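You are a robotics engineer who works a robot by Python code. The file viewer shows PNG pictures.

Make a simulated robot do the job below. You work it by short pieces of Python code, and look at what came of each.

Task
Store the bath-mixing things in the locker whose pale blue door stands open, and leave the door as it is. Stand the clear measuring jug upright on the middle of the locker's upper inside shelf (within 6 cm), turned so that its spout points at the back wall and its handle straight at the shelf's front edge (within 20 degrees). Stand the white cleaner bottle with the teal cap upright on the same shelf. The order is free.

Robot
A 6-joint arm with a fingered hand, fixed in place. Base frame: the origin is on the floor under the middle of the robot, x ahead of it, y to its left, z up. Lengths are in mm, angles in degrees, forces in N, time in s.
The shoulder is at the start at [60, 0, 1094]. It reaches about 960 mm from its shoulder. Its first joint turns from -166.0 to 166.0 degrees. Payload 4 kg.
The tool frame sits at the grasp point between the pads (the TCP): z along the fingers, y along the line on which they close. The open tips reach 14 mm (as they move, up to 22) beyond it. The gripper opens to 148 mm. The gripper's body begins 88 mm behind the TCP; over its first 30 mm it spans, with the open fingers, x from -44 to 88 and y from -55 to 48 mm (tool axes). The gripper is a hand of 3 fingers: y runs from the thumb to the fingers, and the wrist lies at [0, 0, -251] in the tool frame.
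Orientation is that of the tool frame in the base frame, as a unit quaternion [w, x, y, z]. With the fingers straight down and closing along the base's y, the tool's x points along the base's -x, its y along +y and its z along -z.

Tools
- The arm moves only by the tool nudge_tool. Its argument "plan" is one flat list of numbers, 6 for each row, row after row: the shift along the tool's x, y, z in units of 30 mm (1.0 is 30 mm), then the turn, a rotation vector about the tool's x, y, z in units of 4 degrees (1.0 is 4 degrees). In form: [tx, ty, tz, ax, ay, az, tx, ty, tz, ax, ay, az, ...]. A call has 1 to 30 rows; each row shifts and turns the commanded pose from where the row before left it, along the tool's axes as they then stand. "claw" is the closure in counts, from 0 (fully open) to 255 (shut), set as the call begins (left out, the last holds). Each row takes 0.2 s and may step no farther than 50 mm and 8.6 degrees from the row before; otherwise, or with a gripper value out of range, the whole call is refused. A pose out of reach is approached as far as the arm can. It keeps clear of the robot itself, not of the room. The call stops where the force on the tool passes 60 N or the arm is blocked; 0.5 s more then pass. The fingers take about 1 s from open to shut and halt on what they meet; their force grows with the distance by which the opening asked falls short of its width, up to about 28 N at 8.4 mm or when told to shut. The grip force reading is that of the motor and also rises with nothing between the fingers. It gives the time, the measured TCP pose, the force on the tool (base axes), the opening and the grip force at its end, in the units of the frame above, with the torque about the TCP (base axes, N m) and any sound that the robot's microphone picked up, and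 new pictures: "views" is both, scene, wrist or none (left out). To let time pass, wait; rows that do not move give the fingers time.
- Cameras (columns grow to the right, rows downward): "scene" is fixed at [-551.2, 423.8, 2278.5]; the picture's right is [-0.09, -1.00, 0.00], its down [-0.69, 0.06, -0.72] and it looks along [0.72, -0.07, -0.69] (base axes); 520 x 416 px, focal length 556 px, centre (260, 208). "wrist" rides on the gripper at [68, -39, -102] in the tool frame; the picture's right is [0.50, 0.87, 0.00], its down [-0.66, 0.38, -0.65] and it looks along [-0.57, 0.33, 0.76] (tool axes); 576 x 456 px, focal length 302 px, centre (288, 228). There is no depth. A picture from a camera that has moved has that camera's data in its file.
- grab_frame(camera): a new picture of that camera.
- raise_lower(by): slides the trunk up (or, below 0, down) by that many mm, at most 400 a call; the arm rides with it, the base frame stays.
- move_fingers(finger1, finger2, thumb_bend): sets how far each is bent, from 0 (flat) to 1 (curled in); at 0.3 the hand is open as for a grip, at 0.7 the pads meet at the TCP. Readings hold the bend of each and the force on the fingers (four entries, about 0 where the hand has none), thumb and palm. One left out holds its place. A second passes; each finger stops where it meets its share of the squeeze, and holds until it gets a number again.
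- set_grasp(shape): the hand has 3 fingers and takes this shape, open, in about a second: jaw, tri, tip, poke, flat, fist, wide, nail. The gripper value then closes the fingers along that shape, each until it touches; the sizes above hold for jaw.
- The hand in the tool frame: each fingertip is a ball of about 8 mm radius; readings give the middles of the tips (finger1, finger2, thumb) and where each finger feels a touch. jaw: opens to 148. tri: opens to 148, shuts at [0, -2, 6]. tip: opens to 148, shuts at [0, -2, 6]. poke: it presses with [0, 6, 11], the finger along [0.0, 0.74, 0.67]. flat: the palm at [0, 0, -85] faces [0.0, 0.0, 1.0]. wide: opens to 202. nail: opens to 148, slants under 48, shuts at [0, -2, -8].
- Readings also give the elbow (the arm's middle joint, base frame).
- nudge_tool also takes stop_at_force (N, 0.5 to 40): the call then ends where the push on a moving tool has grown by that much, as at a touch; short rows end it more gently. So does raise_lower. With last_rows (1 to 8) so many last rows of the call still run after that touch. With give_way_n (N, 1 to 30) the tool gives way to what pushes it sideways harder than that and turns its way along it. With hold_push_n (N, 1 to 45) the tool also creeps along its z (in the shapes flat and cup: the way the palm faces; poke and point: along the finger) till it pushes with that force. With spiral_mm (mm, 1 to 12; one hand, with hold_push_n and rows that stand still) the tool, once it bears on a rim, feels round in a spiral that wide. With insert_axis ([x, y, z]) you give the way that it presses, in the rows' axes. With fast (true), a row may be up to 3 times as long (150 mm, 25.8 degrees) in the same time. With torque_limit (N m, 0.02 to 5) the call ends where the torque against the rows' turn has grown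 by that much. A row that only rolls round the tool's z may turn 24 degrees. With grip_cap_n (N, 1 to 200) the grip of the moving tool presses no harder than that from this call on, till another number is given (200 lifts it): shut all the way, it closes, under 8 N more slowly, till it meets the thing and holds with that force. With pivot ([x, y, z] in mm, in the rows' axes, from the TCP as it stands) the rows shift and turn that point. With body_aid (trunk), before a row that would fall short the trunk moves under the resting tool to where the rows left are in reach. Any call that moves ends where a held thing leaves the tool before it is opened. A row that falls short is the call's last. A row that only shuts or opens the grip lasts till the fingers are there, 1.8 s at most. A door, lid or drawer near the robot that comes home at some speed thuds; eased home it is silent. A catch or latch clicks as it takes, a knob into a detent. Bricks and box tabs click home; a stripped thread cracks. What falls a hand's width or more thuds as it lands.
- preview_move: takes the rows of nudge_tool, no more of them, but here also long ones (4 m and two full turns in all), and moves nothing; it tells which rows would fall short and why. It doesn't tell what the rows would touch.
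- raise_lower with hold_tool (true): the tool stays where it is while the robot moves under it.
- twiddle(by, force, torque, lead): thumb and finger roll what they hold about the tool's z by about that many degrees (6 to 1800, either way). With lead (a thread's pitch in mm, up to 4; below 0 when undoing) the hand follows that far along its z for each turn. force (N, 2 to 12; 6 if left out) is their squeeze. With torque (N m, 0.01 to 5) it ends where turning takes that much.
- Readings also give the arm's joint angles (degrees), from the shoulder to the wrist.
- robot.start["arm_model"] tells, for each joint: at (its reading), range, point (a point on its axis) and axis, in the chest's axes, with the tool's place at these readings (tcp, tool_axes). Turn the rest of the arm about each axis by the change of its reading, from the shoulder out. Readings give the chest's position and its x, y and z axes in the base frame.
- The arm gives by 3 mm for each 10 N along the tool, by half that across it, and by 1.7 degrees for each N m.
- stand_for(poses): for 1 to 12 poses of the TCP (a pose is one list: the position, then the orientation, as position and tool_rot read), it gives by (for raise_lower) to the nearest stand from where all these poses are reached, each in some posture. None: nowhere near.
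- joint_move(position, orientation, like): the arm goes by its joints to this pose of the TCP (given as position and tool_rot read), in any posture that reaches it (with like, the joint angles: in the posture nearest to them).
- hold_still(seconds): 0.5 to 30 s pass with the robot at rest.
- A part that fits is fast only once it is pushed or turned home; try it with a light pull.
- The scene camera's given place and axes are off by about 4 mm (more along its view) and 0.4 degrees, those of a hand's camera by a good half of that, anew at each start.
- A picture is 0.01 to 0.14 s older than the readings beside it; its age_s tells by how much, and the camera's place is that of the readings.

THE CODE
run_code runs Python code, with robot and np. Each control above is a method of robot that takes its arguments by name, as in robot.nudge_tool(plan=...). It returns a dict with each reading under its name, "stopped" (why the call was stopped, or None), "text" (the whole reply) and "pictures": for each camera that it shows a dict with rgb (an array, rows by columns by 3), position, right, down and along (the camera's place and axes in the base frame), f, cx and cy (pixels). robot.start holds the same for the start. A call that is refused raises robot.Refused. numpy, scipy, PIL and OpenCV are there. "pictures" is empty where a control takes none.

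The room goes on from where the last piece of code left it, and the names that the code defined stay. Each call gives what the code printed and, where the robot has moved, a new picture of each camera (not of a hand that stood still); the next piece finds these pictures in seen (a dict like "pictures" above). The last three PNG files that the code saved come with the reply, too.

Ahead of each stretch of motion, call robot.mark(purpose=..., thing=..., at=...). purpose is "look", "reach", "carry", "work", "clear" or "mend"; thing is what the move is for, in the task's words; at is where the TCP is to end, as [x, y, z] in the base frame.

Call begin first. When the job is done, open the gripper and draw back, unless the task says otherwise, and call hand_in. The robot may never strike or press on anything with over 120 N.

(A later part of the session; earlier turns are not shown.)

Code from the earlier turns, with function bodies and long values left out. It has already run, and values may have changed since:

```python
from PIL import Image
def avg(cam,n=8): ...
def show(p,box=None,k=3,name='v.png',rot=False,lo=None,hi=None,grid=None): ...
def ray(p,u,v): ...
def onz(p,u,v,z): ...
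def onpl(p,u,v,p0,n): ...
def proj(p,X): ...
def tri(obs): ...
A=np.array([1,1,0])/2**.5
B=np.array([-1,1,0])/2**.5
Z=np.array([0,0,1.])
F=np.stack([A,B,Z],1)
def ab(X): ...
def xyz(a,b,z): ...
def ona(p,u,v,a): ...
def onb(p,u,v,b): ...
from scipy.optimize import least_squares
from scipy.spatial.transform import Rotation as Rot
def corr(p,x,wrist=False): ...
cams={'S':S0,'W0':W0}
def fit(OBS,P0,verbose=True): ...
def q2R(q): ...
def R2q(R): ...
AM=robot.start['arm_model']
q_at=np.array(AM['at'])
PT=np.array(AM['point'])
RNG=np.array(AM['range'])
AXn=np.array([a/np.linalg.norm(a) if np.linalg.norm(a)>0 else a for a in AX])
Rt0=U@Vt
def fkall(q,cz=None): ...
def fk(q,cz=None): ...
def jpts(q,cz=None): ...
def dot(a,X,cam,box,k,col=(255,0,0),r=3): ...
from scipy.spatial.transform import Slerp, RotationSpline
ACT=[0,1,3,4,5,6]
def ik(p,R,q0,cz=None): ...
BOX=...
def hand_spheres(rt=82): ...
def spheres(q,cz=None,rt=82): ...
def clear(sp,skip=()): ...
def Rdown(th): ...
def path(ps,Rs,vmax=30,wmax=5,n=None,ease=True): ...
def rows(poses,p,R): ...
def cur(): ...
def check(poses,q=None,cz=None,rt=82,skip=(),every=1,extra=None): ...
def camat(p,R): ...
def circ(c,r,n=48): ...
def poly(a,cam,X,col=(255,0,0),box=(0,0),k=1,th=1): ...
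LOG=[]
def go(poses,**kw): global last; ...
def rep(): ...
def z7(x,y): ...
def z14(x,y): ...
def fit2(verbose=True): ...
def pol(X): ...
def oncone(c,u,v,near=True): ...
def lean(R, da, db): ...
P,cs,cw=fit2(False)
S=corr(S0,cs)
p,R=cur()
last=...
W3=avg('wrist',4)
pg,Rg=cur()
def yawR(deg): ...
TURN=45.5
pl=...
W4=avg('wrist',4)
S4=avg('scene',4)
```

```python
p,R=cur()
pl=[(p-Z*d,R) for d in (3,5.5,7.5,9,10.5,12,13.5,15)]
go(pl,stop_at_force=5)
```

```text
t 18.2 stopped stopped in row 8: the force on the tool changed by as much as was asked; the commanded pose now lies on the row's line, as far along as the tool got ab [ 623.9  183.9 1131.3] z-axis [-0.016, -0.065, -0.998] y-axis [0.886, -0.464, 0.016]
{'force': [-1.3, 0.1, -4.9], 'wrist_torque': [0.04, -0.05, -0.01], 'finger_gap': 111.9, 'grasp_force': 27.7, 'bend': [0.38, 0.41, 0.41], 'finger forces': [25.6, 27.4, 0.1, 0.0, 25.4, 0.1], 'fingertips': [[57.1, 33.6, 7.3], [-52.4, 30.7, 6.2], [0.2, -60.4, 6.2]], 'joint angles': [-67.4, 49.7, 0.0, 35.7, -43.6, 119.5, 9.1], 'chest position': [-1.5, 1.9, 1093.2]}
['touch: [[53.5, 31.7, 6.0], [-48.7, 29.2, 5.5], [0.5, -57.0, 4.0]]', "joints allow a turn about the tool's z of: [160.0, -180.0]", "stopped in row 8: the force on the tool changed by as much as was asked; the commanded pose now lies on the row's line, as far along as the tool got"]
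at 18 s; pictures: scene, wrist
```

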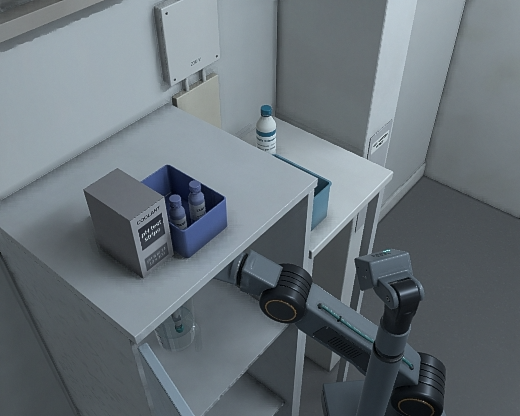

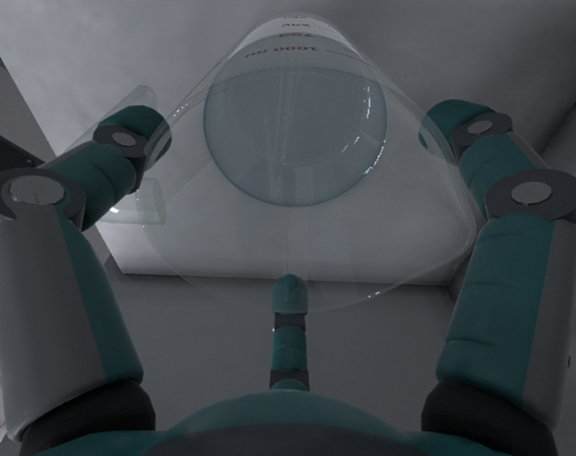

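```python
from scipy.interpolate import BSpline
def rotm(ax,ang):
    K=np.array([[0,-ax[2],ax[1]],[ax[2],0,-ax[0]],[-ax[1],ax[0],0]])
    return np.eye(3)+np.sin(ang)[:,None,None]*K+(1-np.cos(ang))[:,None,None]*(K@K)
TCP0=np.array(AM['tcp'])
def vfk(Q,cz):
    N=len(Q); R=np.tile(np.eye(3),(N,1,1)); t=np.tile([0,0.7,cz-0.4],(N,1)).astype(float); J=np.zeros((N,7,3)); lat=None
    for i in range(7):
        if i!=2:
            Ri=rotm(AXn[i],np.radians(Q[:,i]-q_at[i])); t=t+np.einsum('nij,nj->ni',R,PT[i]-Ri@PT[i]); R=R@Ri
        J[:,i]=R@PT[i]+t
        if i==3: lat=R@AXn[3]
    return R@TCP0+t,R@Rt0,J,lat
def hand_sp(rts=(82,82,82)):
    sp=[]
    for ang,rt in zip((30,150,270),rts):
        e=np.array([np.cos(np.radians(ang)),np.sin(np.radians(ang)),0])
        for r,z,rad in((rt,6.5,9),(rt+(82-rt)*.27-2,-10,10),(70,-44,12),(54,-68,12),(38,-92,14)): sp.append((e*r+[0,0,z],rad,'finger'))
    sp+=[(np.array([0,0,z]),45,'hand') for z in(-125,-160,-200)]+[(np.array([72,-42,-106.]),17,'cam'),(np.array([50,-29,-118.]),18,'cam')]
    return sp
def vsph(Q,cz,hs):
    p,R,J,lat=vfk(Q,cz); C=[p+R@c for c,r,n in hs]; r=[h[1] for h in hs]; n=[h[2] for h in hs]
    def add(c,rr,nn): C.append(c); r.append(rr); n.append(nn)
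    add(J[:,5],50,'wrist')
    for t in np.linspace(0,.85,6): add(J[:,4]+(J[:,5]-J[:,4])*t,46,'forearm')
    for t in(.4,.7): add(J[:,3]+(J[:,4]-J[:,3])*t,46,'forearm')
    for s in(-20,20): add(J[:,3]+lat*s,52,'elbow')
    for t in np.linspace(.3,.85,5): add(J[:,1]+(J[:,3]-J[:,1])*t,55,'upper')
    return p,R,np.stack(C,1),np.array(r,float),n
CYL={}   # name:(a,b,r,z0,z1)
def vdist(C,r):
    X=C@F; D=[];K=[]
    for k,(lo,hi) in BOX.items():
        d=np.maximum(np.array(lo)-X,X-np.array(hi)); D.append(np.linalg.norm(np.maximum(d,0),axis=-1)+np.minimum(d.max(-1),0)-r); K.append(k)
    for k,(a_,b_,rr,z0,z1) in CYL.items():
        d=np.stack([np.hypot(X[...,0]-a_,X[...,1]-b_)-rr,np.maximum(z0-X[...,2],X[...,2]-z1)],-1); D.append(np.linalg.norm(np.maximum(d,0),axis=-1)+np.minimum(d.max(-1),0)-r); K.append(k)
    return np.stack(D,-1),K
def vcheck(poses,hs,q=None,cz=None,every=1,skip=(),top=3):
    q=np.array(last['joint angles'] if q is None else q,float); cz=last['chest position'][2] if cz is None else cz; Q=[];E=[]
    for p,R in poses: q,e=ik(p,R,q,cz+0.7); Q.append(q); E.append(e)
    Q=np.array(Q); p,R,C,r,n=vsph(Q,cz,hs); D,K=vdist(C,r)
    for i in range(len(Q)):
        if i%every and i!=len(Q)-1: continue
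        res={}
        for j in range(len(r)):
            for k in range(len(K)):
                if K[k] in skip or (n[j],K[k]) in skip: continue
                res[n[j]+'-'+K[k]]=min(res.get(n[j]+'-'+K[k],1e9),D[i,j,k])
        z=ab(poses[i][1][:,2])
        print(i,np.round(ab(poses[i][0])).astype(int),'yaw %.0f pitch %.0f'%(np.degrees(np.arctan2(z[1],z[0])),np.degrees(-np.arcsin(z[2]))),np.round(Q[i][ACT]).astype(int),'ERR' if E[i]>1 else '',' '.join('%s:%.0f'%(k,v) for k,v in sorted(res.items(),key=lambda x:x[1])[:top]))
    return Q
def Rside(yaw,pitch):
    y_,p_=np.radians(yaw),np.radians(pitch); h=A*np.cos(y_)+B*np.sin(y_)
    z=h*np.cos(p_)-Z*np.sin(p_); x=h*np.sin(p_)+Z*np.cos(p_)
    return np.stack([x,np.cross(z,x),z],1)
def optpath(qs,qe,hs,cz,init=None,nc=5,N=40,margin=45,wor=None,skip=(),mfun=None,m0=None):
    n=nc+2; kn=np.r_[[0]*3,np.linspace(0,1,n-2),[1]*3]; s=np.linspace(0,1,N)
    Bm=BSpline.design_matrix(s,kn,3).toarray()
    gre=np.array([kn[i+1:i+4].mean() for i in range(n)])
    if init is None: init=[qs,qe]
    init=np.array(init); c0=np.stack([np.interp(gre,np.linspace(0,1,len(init)),init[:,j]) for j in range(7)],1)
    def Qof(x,Bm=Bm):
        c=c0.copy(); c[1:-1][:,ACT]=x.reshape(nc,6); return Bm@c
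    p,R,C,r,nm=vsph(np.array([qs,qe]),cz,hs); De,K=vdist(C,r)
    keep=np.array([[not(k in skip or (a_,k) in skip) for k in K] for a_ in nm])
    M=np.minimum(margin,np.minimum(De[0][None]+(s*400)[:,None,None]*(m0 or .25),De[1][None]+((1-s)*400)[:,None,None]*(m0 or .25)))
    def res(x):
        Q=Qof(x); p,R,C,r,nm=vsph(Q,cz,hs); D,K=vdist(C,r)
        pen=(np.maximum(M-D,0)*keep).max(2)
        out=[pen.ravel()*1.0,np.diff(p,axis=0).ravel()*.5,np.diff(p,2,axis=0).ravel()*4,np.diff(Q,axis=0).ravel()*1.0,np.diff(Q,2,axis=0).ravel()*8,np.diff(R,axis=0).ravel()*50,
             (np.maximum(RNG[:,0]+12-Q,0)+np.maximum(Q-RNG[:,1]+12,0))[:,ACT].ravel()*2,np.maximum(28-Q[:,3],0)*2,np.maximum(25-np.abs(Q[:,5]),0)*2,np.maximum(np.abs(Q[:,5])-140,0)*2]
        if wor: out.append(wor(s,p,R,Q))
        return np.concatenate(out)
    sol=least_squares(res,c0[1:-1][:,ACT].ravel(),max_nfev=80)
    ss=np.linspace(0,1,300); Q=Qof(sol.x,BSpline.design_matrix(ss,kn,3).toarray()); p,R,_,_=vfk(Q,cz)
    return Q,p,R
def retime(p,R,vmax=35,wmax=6,Q=None,qmax=8,ease=(True,True)):
    rs=Rot.from_matrix(R); seg=np.hypot(np.linalg.norm(np.diff(p,axis=0),axis=1)/vmax,np.degrees((rs[:-1].inv()*rs[1:]).magnitude())/wmax)
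    if Q is not None: seg=np.maximum(seg,np.abs(np.diff(Q,axis=0)).max(1)/qmax)
    s=np.r_[0,np.cumsum(seg+1e-9)]; n=int(np.ceil(s[-1]))+sum(ease); w=np.ones(n)
    if ease[0]: w[0]=.35; w[1]=.75
    if ease[1]: w[-1]=.35; w[-2]=.75
    u=np.minimum(np.cumsum(w)/w.sum()*s[-1],s[-1]); sl=Slerp(s,rs)
    return [(np.array([np.interp(x,s,p[:,j]) for j in range(3)]),sl(x).as_matrix()) for x in u]
CYL['jug']=(625,184,61,994,1141); CYL['spout']=(680,184,19,1110,1141); BOX['handle']=([519,173,1015],[570,195,1131]); CYL['bottle']=(710,-292,45,1268,1450)
BOX['bin']=([428,-214,1268],[660,-90,1392]); BOX['table']=([391,-482,1241],[830,-86,1269]); BOX['top']=([378,-71,1507],[840,441,1531]); BOX['shelf']=([420,-49,975],[840,420,994])
for i,t in enumerate((850,950,1050)):
    o,d=ray(S,393,340); X=ab(o+d*t/(d@S['along'])); CYL['mast%d'%i]=(X[0],X[1],30,900,X[2]+200); print(X,o+d*t/(d@S['along']))
BOX['shoulder']=([-20,-105,900],[105,20,1150])
SK=[('upper','shoulder')]
p,R=cur(); cz=last['chest position'][2]
# first rise off the jug, pitching the hand so the back finger clears the rim
R1=Rot.from_rotvec(-B*np.radians(12)).as_matrix()@R
pa=path([p,xyz(622,184,1150),xyz(612,182,1166)],[R,Rot.from_rotvec(-B*np.radians(5)).as_matrix()@R,R1],vmax=12)
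Qa=vcheck(pa,hand_sp(),skip=SK)
pe,Re=xyz(530,-322,1385),Rside(3,17)
qm,e=ik(xyz(270,-90,1230),Rdown(150),Qa[-1],cz); qe,e=ik(pe,Re,[-5,5,0,95,-60,60,0],cz); print(qm,qe,e)
```

```text
[  58.9  193.5 1547.1] [ -95.1  178.5 1547.1]
[  76.5  135.4 1460.8] [ -41.6  149.8 1460.8]
[  94.1   77.3 1374.5] [  11.9  121.2 1374.5]
0 [ 624  184 1135] yaw -94 pitch 86 [-68  50  35 -44 120   9]  upper-mast2:6 finger-jug:8 finger-spout:16
1 [ 623  184 1142] yaw -69 pitch 86 [-68  48  38 -43 116  12]  upper-mast2:5 finger-jug:10 finger-spout:17
2 [ 622  184 1150] yaw -42 pitch 84 [-68  45  43 -41 110  15]  upper-mast2:5 finger-jug:10 finger-spout:17
3 [ 619  183 1158] yaw -28 pitch 82 [-69  41  49 -39 103  20]  upper-mast2:4 finger-jug:14 finger-handle:19
4 [ 614  182 1164] yaw -21 pitch 80 [-70  38  54 -37  97  24]  upper-mast2:4 finger-jug:18 finger-handle:19
5 [ 612  182 1166] yaw -19 pitch 78 [-70  36  57 -37  94  25]  upper-mast2:4 finger-handle:18 finger-jug:20
[-33.2 -17.5   0.  113.9 -31.1 100.7  17.1] [  4.7   4.7   0.   96.2  60.7  60.1 -16.7] 0.00021045724221790624
at 18 s; pictures: none, as the robot has not moved
```

```python
del CYL['mast2']
hsO=hand_sp()
Q,pp,RR=optpath(Qa[-1],qe,hsO,cz,init=[Qa[-1],ik(xyz(380,90,1190),lean(Rdown(135),-70,0),Qa[-1],cz)[0],qm,(qm+qe)/2,qe],nc=6,skip=SK+[('upper','mast0'),('upper','mast1'),('elbow','mast0'),('elbow','mast1')])
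pb=retime(pp,RR,Q=Q,ease=(False,True))
print(len(pb)); Qb=vcheck(pb,hsO,q=Qa[-1],skip=SK,every=2)
p,R=cur()
print(robot.preview_move(plan=rows(pa+pb[1::2],p,R))['text'])
```

```text
36
0 [ 592  182 1166] yaw -31 pitch 75 [-73  32  64 -40  91  31]  finger-handle:14 finger-jug:19 finger-spout:30
2 [ 544  177 1171] yaw -37 pitch 67 [-78  24  79 -47  83  41]  finger-jug:25 forearm-top:32 finger-handle:35
4 [ 488  161 1183] yaw -32 pitch 62 [-82  13  95 -50  76  50]  elbow-mast1:19 upper-mast1:39 finger-jug:43
6 [ 435  134 1203] yaw -22 pitch 61 [-83   2 106 -49  71  54]  forearm-mast1:43 elbow-mast1:49 wrist-top:50
8 [ 394  107 1228] yaw -11 pitch 60 [-82  -9 113 -44  68  55]  forearm-mast1:47 finger-sideR:64 wrist-top:72
10 [ 359   79 1254] yaw -1 pitch 58 [-79 -19 118 -39  66  53]  finger-sideR:43 forearm-mast1:53 finger-table:79
12 [ 330   51 1280] yaw 7 pitch 54 [-73 -28 120 -33  65  51]  finger-sideR:52 forearm-mast1:65 wrist-mast1:68
14 [ 307   21 1306] yaw 9 pitch 49 [-65 -36 121 -26  63  47]  wrist-mast1:76 finger-sideR:76 forearm-mast1:80
16 [ 293  -11 1331] yaw 6 pitch 43 [-54 -42 122 -20  62  42]  finger-sideR:53 wrist-mast1:90 forearm-mast1:96
18 [ 285  -45 1355] yaw 0 pitch 38 [-42 -45 121 -13  61  37]  finger-sideR:39 finger-top:87 finger-bin:94
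20 [ 285  -79 1379] yaw -7 pitch 34 [-28 -45 119  -6  60  32]  finger-sideR:45 finger-top:68 finger-bin:96
22 [ 296 -116 1403] yaw -13 pitch 32 [-15 -42 115   3  60  26]  finger-sideR:67 finger-top:71 upper-mast1:86
24 [ 320 -156 1421] yaw -14 pitch 31 [ -4 -36 111  12  62  21]  finger-sideR:49 upper-mast1:71 forearm-mast1:81
26 [ 352 -198 1432] yaw -12 pitch 29 [  4 -28 107  23  63  16]  finger-sideR:44 elbow-mast1:48 finger-bin:56
28 [ 389 -236 1434] yaw -8 pitch 27 [  8 -20 104  33  64  10]  finger-bin:33 elbow-mast1:35 upper-mast1:54
30 [ 431 -269 1429] yaw -3 pitch 23 [  9 -12 101  43  64   4]  finger-bin:29 elbow-mast1:55 upper-mast1:73
32 [ 480 -299 1413] yaw 1 pitch 19 [ 8 -3 99 53 63 -5]  finger-bin:17 finger-table:62 hand-bin:80
34 [ 523 -319 1390] yaw 3 pitch 17 [  5   4  97  60  61 -15]  finger-bin:14 finger-table:42 hand-bin:74
35 [ 530 -322 1386] yaw 3 pitch 17 [  5   5  96  61  60 -17]  finger-bin:17 finger-table:38 hand-bin:74
would fall short: row 16, 17, 18, 19, 20, 21, 22, 23, 24 (row 16: the arm would meet the robot's body; short by 27.0 mm and 6.0 degrees; another posture of the arm reaches the last pose; with body_aid the robot looks for a place from which the rows are in reach)
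fingertips at the last pose, as now bent (base frame): [[643.0, 140.0, 1437.0], [618.0, 117.0, 1332.0], [560.0, 190.0, 1382.0]]
at 18 s; pictures: scene, wrist
```

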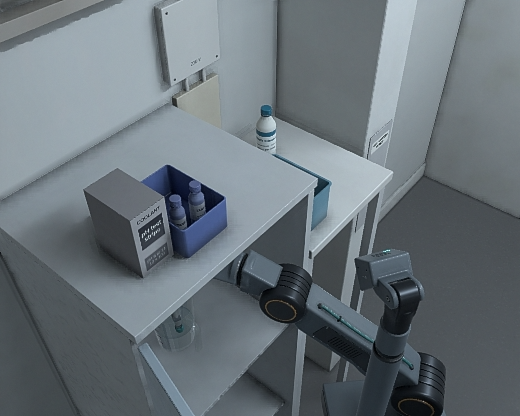

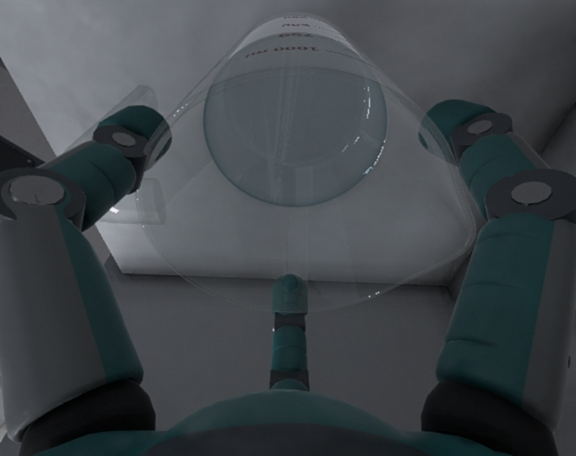

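```python
import re
p,R=cur()
def firstshort(poses):
    t=robot.preview_move(plan=rows(poses,p,R))['text'].split('\n')[0]
    m=re.search(r'\(row (\d+): ([^;]*)',t)
    return (int(m.group(1))-1,m.group(2)) if m else (None,t)
qsafe=np.array([-67,15,0,95,-30,85,30.])
for j1 in(-100,-90,-80,-70,-55,-40,-25,-10,5,20):
    Qs=[qsafe]+[np.array([x,15,0,95,-30,85,30.]) for x in np.linspace(-67,j1,4)[1:]]+[np.array([j1,j2,0,95+max(0,(15-j2))*.2,-30,85,30.]) for j2 in np.arange(10,-62,-4)]
    Qs=np.array(Qs); pp_,RR_,_,_=vfk(Qs,cz)
    i,t=firstshort(list(zip(pp_,RR_)))
    print(j1,None if i is None else Qs[i],t)
```

```text
-100 [-100.   -14.     0.   100.8  -30.    85.    30. ] the arm would meet the robot's body
-90 [-90.  -22.    0.  102.4 -30.   85.   30. ] the arm would meet the robot's body
-80 [-80. -30.   0. 104. -30.  85.  30.] the arm would meet the robot's body
-70 None every row is in reach
-55 None every row is in reach
-40 [-40.  -46.    0.  107.2 -30.   85.   30. ] the arm would meet the robot's body
-25 [-25.  -42.    0.  106.4 -30.   85.   30. ] the arm would meet the robot's body
-10 [-10.  -38.    0.  105.6 -30.   85.   30. ] the arm would meet the robot's body
5 [  5.  -38.    0.  105.6 -30.   85.   30. ] the arm would meet the robot's body
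20 [ 20.  -42.    0.  106.4 -30.   85.   30. ] the arm would meet the robot's body
at 18 s; pictures: scene, wrist
```

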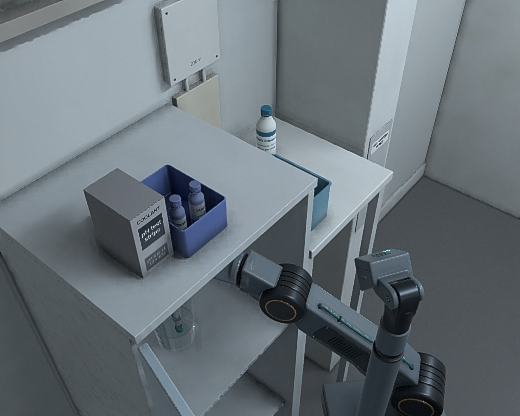

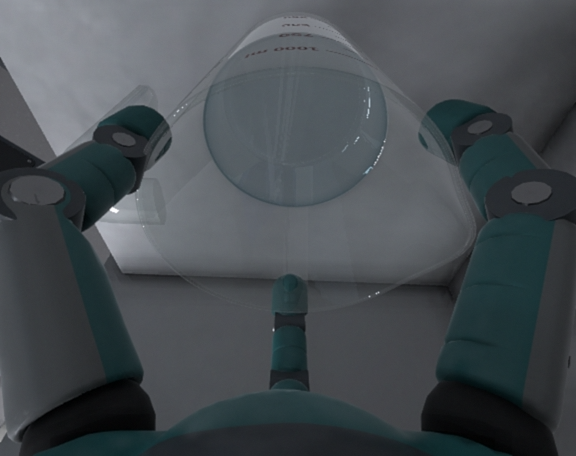

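```python
for k in('mast0','mast1'): CYL.pop(k,None)
def selfc(s,p,R,Q): return np.r_[np.maximum(-29+np.maximum(-70-Q[:,0],0)*1.2-Q[:,1],0)*4,np.maximum(-84-Q[:,0],0)*3]
pe,Re=xyz(535,-343,1378),Rside(8,15)
qe,e=ik(pe,Re,qe,cz); print(qe,e)
Q,pp,RR=optpath(Qa[-1],qe,hsO,cz,init=[Qa[-1],ik(xyz(380,90,1190),lean(Rdown(135),-70,0),Qa[-1],cz)[0],qm,(qm+qe)/2,qe],nc=6,skip=SK,wor=selfc)
pb=retime(pp,RR,Q=Q,ease=(False,True))
print(len(pb)); Qb=vcheck(pb,hsO,q=Qa[-1],skip=SK,every=2)
print(firstshort(pa+pb[1::2]))
qg,e=ik(xyz(717,-320,1345),Rside(8,12),qe,cz); print('grasp',qg,e)
for yaw in(35,50,60): 
    print('place',yaw,ik(xyz(505,305,1072),Rside(yaw,12),[-70,30,0,135,120,70,-60],cz))
```

```text
[  7.9  10.1   0.   92.1  60.5  69.4 -24.6] 0.04880383831234817
40
0 [ 593  179 1167] yaw -35 pitch 75 [-72  33  62 -42  94  30]  finger-handle:14 finger-jug:19 finger-spout:27
2 [ 549  171 1172] yaw -49 pitch 67 [-78  27  73 -50  92  40]  finger-jug:23 finger-handle:28 forearm-top:32
4 [ 495  153 1181] yaw -53 pitch 61 [-83  20  86 -57  91  50]  finger-jug:32 forearm-top:39 finger-handle:42
6 [ 438  125 1195] yaw -54 pitch 60 [-85  11  97 -58  91  57]  wrist-top:47 forearm-top:48 finger-handle:59
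8 [ 389   95 1215] yaw -53 pitch 62 [-85   2 104 -56  93  60]  wrist-top:43 forearm-top:58 finger-sideR:58
10 [ 348   67 1236] yaw -50 pitch 66 [-83  -7 108 -53  95  60]  wrist-top:53 finger-sideR:65 hand-top:75
12 [ 314   43 1256] yaw -42 pitch 71 [-78 -14 109 -48  97  58]  wrist-top:75 hand-top:83 finger-sideR:93
14 [ 286   19 1277] yaw -26 pitch 74 [-71 -21 110 -43  99  56]  finger-sideR:63 hand-top:99 wrist-top:102
16 [ 269   -7 1298] yaw -8 pitch 74 [-61 -26 109 -37 100  52]  finger-sideR:41 finger-table:83 finger-bin:98
18 [ 263  -35 1318] yaw 1 pitch 72 [-48 -29 107 -32 101  48]  finger-sideR:39 finger-table:80 finger-bin:85
20 [ 266  -65 1339] yaw 2 pitch 68 [-33 -30 104 -26 100  43]  finger-sideR:50 finger-bin:82 cam-top:83
22 [ 276 -100 1359] yaw 1 pitch 63 [-19 -28 102 -18 100  38]  cam-top:68 cam-sideR:76 finger-bin:79
24 [ 297 -137 1379] yaw 1 pitch 58 [ -6 -25  98  -9  98  33]  cam-top:65 finger-sideR:67 finger-bin:67
26 [ 324 -177 1397] yaw 3 pitch 51 [  4 -21  95   1  96  28]  finger-sideR:43 finger-bin:58 cam-top:87
28 [ 355 -216 1411] yaw 5 pitch 44 [ 10 -15  93  12  93  22]  finger-bin:56 finger-sideR:59 finger-top:90
30 [ 388 -254 1419] yaw 7 pitch 36 [14 -9 92 23 90 16]  finger-bin:46 finger-table:82 finger-sideR:96
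32 [ 424 -287 1421] yaw 9 pitch 28 [15 -4 91 35 87  9]  finger-bin:44 finger-table:68 hand-bin:124
34 [ 463 -315 1413] yaw 10 pitch 20 [14  2 92 46 82 -1]  finger-bin:40 finger-table:58 hand-bin:115
36 [ 502 -334 1397] yaw 10 pitch 16 [ 11   7  92  55  76 -13]  finger-bin:34 finger-table:43 hand-bin:107
38 [ 530 -342 1382] yaw 8 pitch 15 [  8  10  92  60  71 -23]  finger-table:32 finger-bin:37 hand-table:100
39 [ 535 -343 1379] yaw 8 pitch 15 [  8  10  92  61  69 -25]  finger-table:30 finger-bin:38 hand-table:97
(None, 'every row is in reach')
grasp [ -9.1  28.3   0.   72.8  71.1  50.  -16.6] 0.00027195525514008456
place 35 (array([ -83.3,   28.9,    0. ,  137.4,  162.4,   75.7, -112.2]), np.float64(0.0002548389953532083))
place 50 (array([ -72.6,   29.5,    0. ,  135.3,  134.4,   75.6, -104.9]), np.float64(0.00798787312455844))
place 60 (array([-66.7,  31. ,   0. , 131.2, 116.4,  75.9, -99.2]), np.float64(0.0006373167677052682))
at 18 s; pictures: scene, wrist
```

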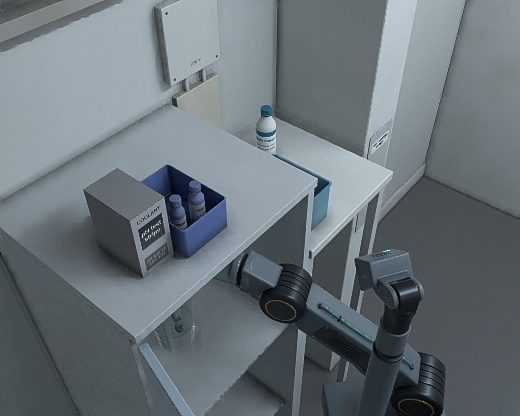

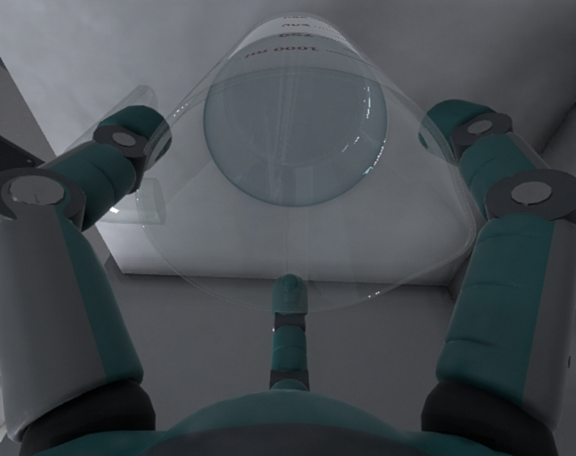

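```python
p,R=cur()
go([(p-Z*1.6,R)])
robot.mark(purpose='clear',thing='clear measuring jug',at=xyz(612,182,1168).tolist())
last=robot.nudge_tool(plan=[0]*12,claw=0); LOG.append(last); rep()
W5=avg('wrist',6); cams['W5']=W5
a=show(W5,k=3,name='a.png',grid=50); c=corr(W5,cw)
for z,r in((P['zS1'],P['jr0']),(P['jzw'],P['jrw']),(P['jz1'],P['jr1'])): poly(a,c,circ(xyz(625,183,z),r),k=3)
poly(a,c,[xyz(625-90,183,1124),xyz(625-50,183,1124)],k=3,col=(255,255,0)); poly(a,c,[xyz(625,183,1140),xyz(625+72,183,1140)],k=3,col=(255,255,0))
Image.fromarray(a).save('a.png')
```

```text
t 18.9 stopped None ab [ 623.5  184.1 1131. ] z-axis [-0.015, -0.063, -0.998] y-axis [0.885, -0.465, 0.016]
{'force': [-0.6, -0.8, -1.4], 'wrist_torque': [0.06, -0.04, 0.01], 'finger_gap': 111.9, 'grasp_force': 27.6, 'bend': [0.38, 0.41, 0.41], 'finger forces': [25.1, 27.4, 0.0, 0.0, 25.3, 0.0], 'fingertips': [[57.1, 33.6, 7.3], [-52.4, 30.7, 6.2], [0.2, -60.4, 6.2]], 'joint angles': [-67.4, 49.4, 0.0, 36.3, -43.3, 118.8, 9.5], 'chest position': [-1.6, 1.7, 1093.3]}
['touch: [[53.3, 32.0, 7.4], [-48.6, 28.8, 6.4], [-0.3, -57.8, 4.1]]', "joints allow a turn about the tool's z of: [160.0, -180.0]"]
t 21.4 stopped None ab [ 623.8  183.8 1131.3] z-axis [-0.018, -0.065, -0.998] y-axis [0.886, -0.464, 0.014]
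{'force': [-0.2, 0.5, 0.0], 'wrist_torque': [0.0, 0.01, 0.0], 'finger_gap': 146.7, 'grasp_force': 0.1, 'bend': [0.3, 0.3, 0.31], 'finger forces': [0.0, 0.1, 0.0, 0.0, 0.0, 0.0], 'fingertips': [[71.4, 40.6, 5.4], [-71.0, 41.0, 5.7], [-0.2, -82.9, 6.1]], 'joint angles': [-67.3, 49.9, 0.0, 35.3, -43.8, 119.8, 8.9], 'chest position': [-1.7, 1.6, 1093.3]}
['mean force: [-0.29, -0.26, -1.2]', "joints allow a turn about the tool's z of: [160.0, -180.0]"]
at 21 s; pictures: scene, wrist, a.png
```

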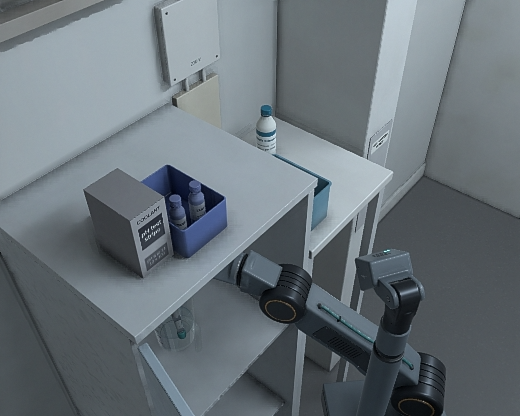

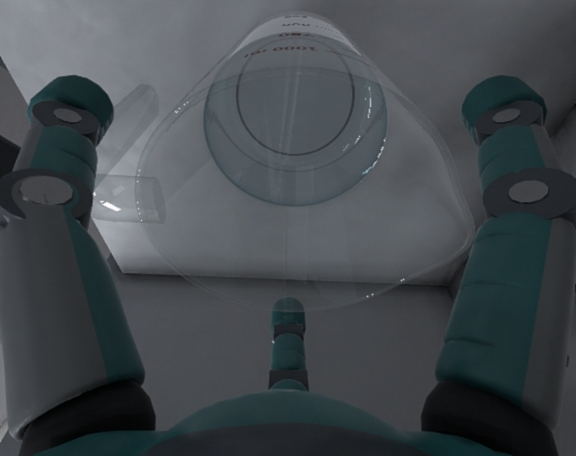

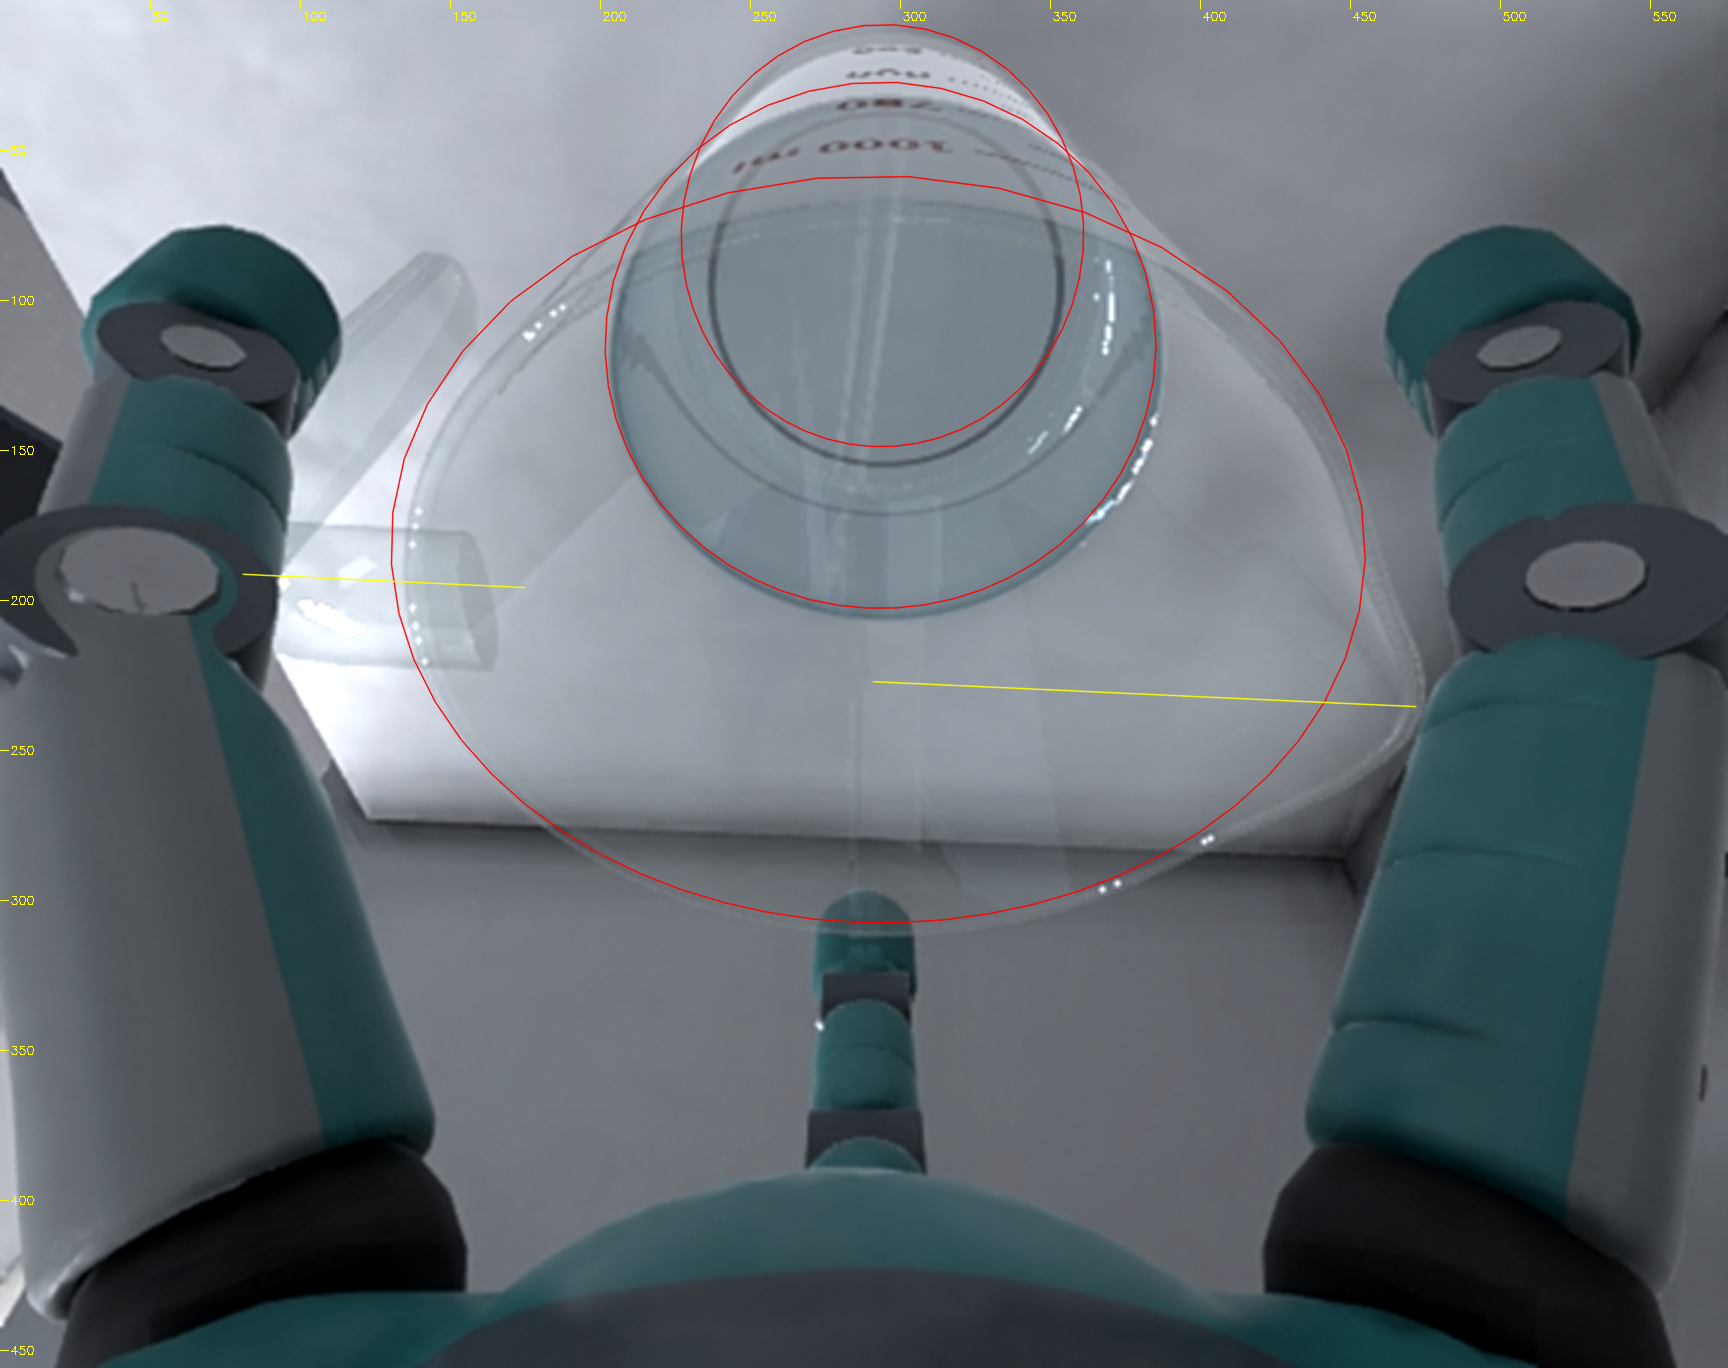

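```python
CYL['jug']=(626,180,61,994,1141); CYL['spout']=(681,180,19,1110,1141); BOX['handle']=([520,168,1015],[570,192,1131])
def selfc(s,p,R,Q): return np.r_[np.maximum(-29+np.maximum(-70-Q[:,0],0)*1.2-Q[:,1],0)*4,np.maximum(-73-Q[:,0],0)*3]
p,R=cur()
R1=Rot.from_rotvec(-B*np.radians(12)).as_matrix()@R
pa=path([p,xyz(624,182,1151),xyz(612,180,1171)],[R,Rot.from_rotvec(-B*np.radians(5)).as_matrix()@R,R1],vmax=12)
Qa=vcheck(pa,hsO,skip=SK)
Q,pp,RR=optpath(Qa[-1],qe,hsO,cz,init=[Qa[-1],ik(xyz(380,90,1190),lean(Rdown(135),-70,0),Qa[-1],cz)[0],qm,(qm+qe)/2,qe],nc=6,skip=SK,wor=selfc)
pb=retime(pp,RR,Q=Q,ease=(False,True),vmax=38,wmax=6.5)
print(len(pb)); Qb=vcheck(pb,hsO,q=Qa[-1],skip=SK,every=2)
print(firstshort(pa+pb[1::2]))
```

```text
0 [ 624  184 1135] yaw -93 pitch 86 [-68  50  35 -44 120   9]  finger-jug:7 finger-spout:19 finger-handle:20
1 [ 624  183 1143] yaw -66 pitch 86 [-68  48  38 -43 116  12]  finger-jug:9 finger-handle:19 finger-spout:20
2 [ 624  182 1153] yaw -40 pitch 84 [-68  45  42 -41 110  15]  finger-jug:13 finger-handle:19 finger-spout:20
3 [ 620  181 1162] yaw -27 pitch 82 [-69  41  48 -39 104  19]  finger-jug:16 finger-handle:20 finger-spout:24
4 [ 615  180 1168] yaw -21 pitch 80 [-69  37  53 -38  98  23]  finger-jug:20 finger-handle:21 finger-spout:30
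5 [ 612  180 1171] yaw -19 pitch 78 [-70  36  56 -37  96  25]  finger-handle:22 finger-jug:23 finger-spout:33
38
0 [ 593  177 1169] yaw -26 pitch 76 [-71  32  64 -38  91  29]  finger-handle:15 finger-jug:23 forearm-top:31
2 [ 549  166 1168] yaw -28 pitch 73 [-74  23  79 -39  81  38]  finger-jug:24 forearm-top:25 finger-handle:31
4 [ 493  146 1169] yaw -21 pitch 71 [-75  13  95 -37  72  47]  finger-jug:30 forearm-top:35 finger-handle:40
6 [ 436  119 1177] yaw -12 pitch 71 [-75   3 107 -33  67  53]  wrist-top:45 forearm-top:48 finger-handle:55
8 [ 387   91 1190] yaw -4 pitch 72 [-72  -7 114 -29  67  56]  finger-sideR:52 wrist-top:54 forearm-top:71
10 [ 342   63 1208] yaw 4 pitch 73 [-69 -15 118 -26  72  56]  finger-sideR:70 wrist-top:73 hand-sideR:91
12 [ 304   36 1228] yaw 14 pitch 74 [-63 -22 119 -24  79  54]  finger-sideR:75 hand-sideR:95 wrist-top:96
14 [ 277   10 1251] yaw 23 pitch 73 [-53 -27 118 -21  86  51]  finger-sideR:47 finger-table:82 finger-legL:91
16 [ 265  -19 1274] yaw 25 pitch 71 [-41 -29 116 -18  92  46]  finger-sideR:37 finger-table:57 finger-legL:78
18 [ 266  -51 1297] yaw 22 pitch 68 [-27 -30 113 -14  96  41]  finger-sideR:46 finger-table:59 cam-sideR:79
20 [ 276  -87 1321] yaw 18 pitch 63 [-12 -28 109 -10  99  36]  cam-sideR:72 finger-sideR:75 finger-table:76
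22 [ 294 -128 1345] yaw 15 pitch 57 [  0 -25 105  -3 100  31]  finger-sideR:66 finger-bin:70 cam-top:77
24 [ 321 -170 1369] yaw 13 pitch 50 [  9 -20 101   6  99  26]  finger-sideR:42 finger-bin:53 finger-top:102
26 [ 352 -212 1389] yaw 13 pitch 41 [ 14 -14  98  17  97  21]  finger-bin:54 finger-sideR:60 finger-table:95
28 [ 385 -252 1404] yaw 13 pitch 33 [17 -8 95 27 94 15]  finger-bin:45 finger-table:68 finger-sideR:98
30 [ 423 -288 1411] yaw 13 pitch 25 [17 -2 94 38 90  7]  finger-bin:43 finger-table:55 hand-bin:123
32 [ 464 -317 1407] yaw 12 pitch 18 [15  3 93 49 84 -3]  finger-bin:40 finger-table:49 hand-bin:115
34 [ 503 -335 1394] yaw 10 pitch 15 [ 11   8  93  56  77 -14]  finger-bin:34 finger-table:39 hand-bin:108
36 [ 530 -342 1381] yaw 8 pitch 15 [  9  10  92  60  71 -23]  finger-table:31 finger-bin:37 hand-table:99
37 [ 535 -343 1379] yaw 8 pitch 15 [  8  10  92  61  69 -25]  finger-table:30 finger-bin:38 hand-table:97
(None, 'every row is in reach')
at 21 s; pictures: scene, wrist
```

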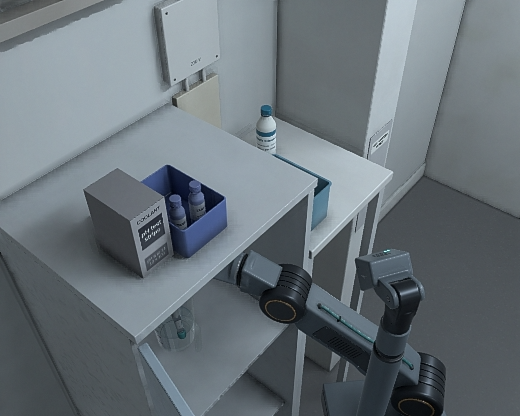

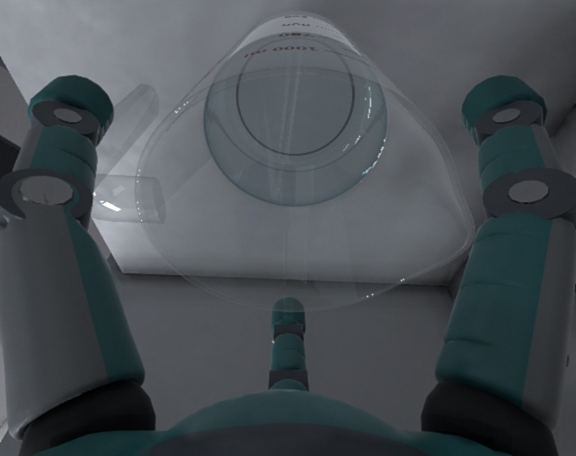

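```python
def gofrom(poses,start,**kw):
    global last
    last=robot.nudge_tool(plan=rows(poses,*start),**kw); LOG.append(last); rep(); return last
robot.mark(purpose='clear',thing='clear measuring jug',at=pb[8][0].tolist())
go(pa+pb[:9])
if last['stopped'] is None and np.linalg.norm(cur()[0]-pb[8][0])<8:
    robot.mark(purpose='reach',thing='white cleaner bottle with the teal cap',at=pe.tolist())
    gofrom(pb[9:],pb[8],claw=70)
W6=avg('wrist',8); S6=avg('scene',6)
show(W6,k=3,name='a.png',grid=50); show(S6,(130,80,430,380),k=5,name='b.png',grid=20)
```

```text
t 25.1 stopped None ab [ 385.2   89.7 1185.6] z-axis [0.311, -0.021, -0.95] y-axis [0.698, -0.673, 0.243]
{'force': [-0.1, 0.1, -0.6], 'wrist_torque': [0.01, 0.0, -0.01], 'finger_gap': 146.7, 'grasp_force': 0.0, 'bend': [0.3, 0.3, 0.31], 'finger forces': [0.1, 0.0, 0.0, 0.1, 0.0, 0.1], 'fingertips': [[71.4, 40.6, 5.4], [-71.0, 41.0, 5.7], [-0.2, -82.9, 6.1]], 'joint angles': [-72.5, -7.0, 0.0, 115.5, -29.2, 66.2, 56.9], 'chest position': [-0.4, 1.3, 1093.2]}
["joints allow a turn about the tool's z of: [110.0, -230.0]"]
t 31.3 stopped None ab [ 532.  -343.6 1375.7] z-axis [0.957, 0.133, -0.256] y-axis [0.138, -0.99, -0.001]
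{'force': [-0.1, -0.2, -0.3], 'wrist_torque': [-0.01, 0.0, 0.01], 'finger_gap': 105.3, 'grasp_force': 0.1, 'bend': [0.41, 0.41, 0.42], 'finger forces': [0.0, 0.1, 0.0, 0.1, 0.0, 0.0], 'fingertips': [[53.2, 31.0, 6.5], [-52.8, 31.2, 5.4], [0.6, -61.1, 5.9]], 'joint angles': [8.3, 10.1, 0.0, 92.9, 61.0, 69.6, -25.6], 'chest position': [0.7, 0.4, 1093.6]}
["joints allow a turn about the tool's z of: [190.0, -140.0]"]
at 31 s; pictures: scene, wrist, a.png, b.png
```

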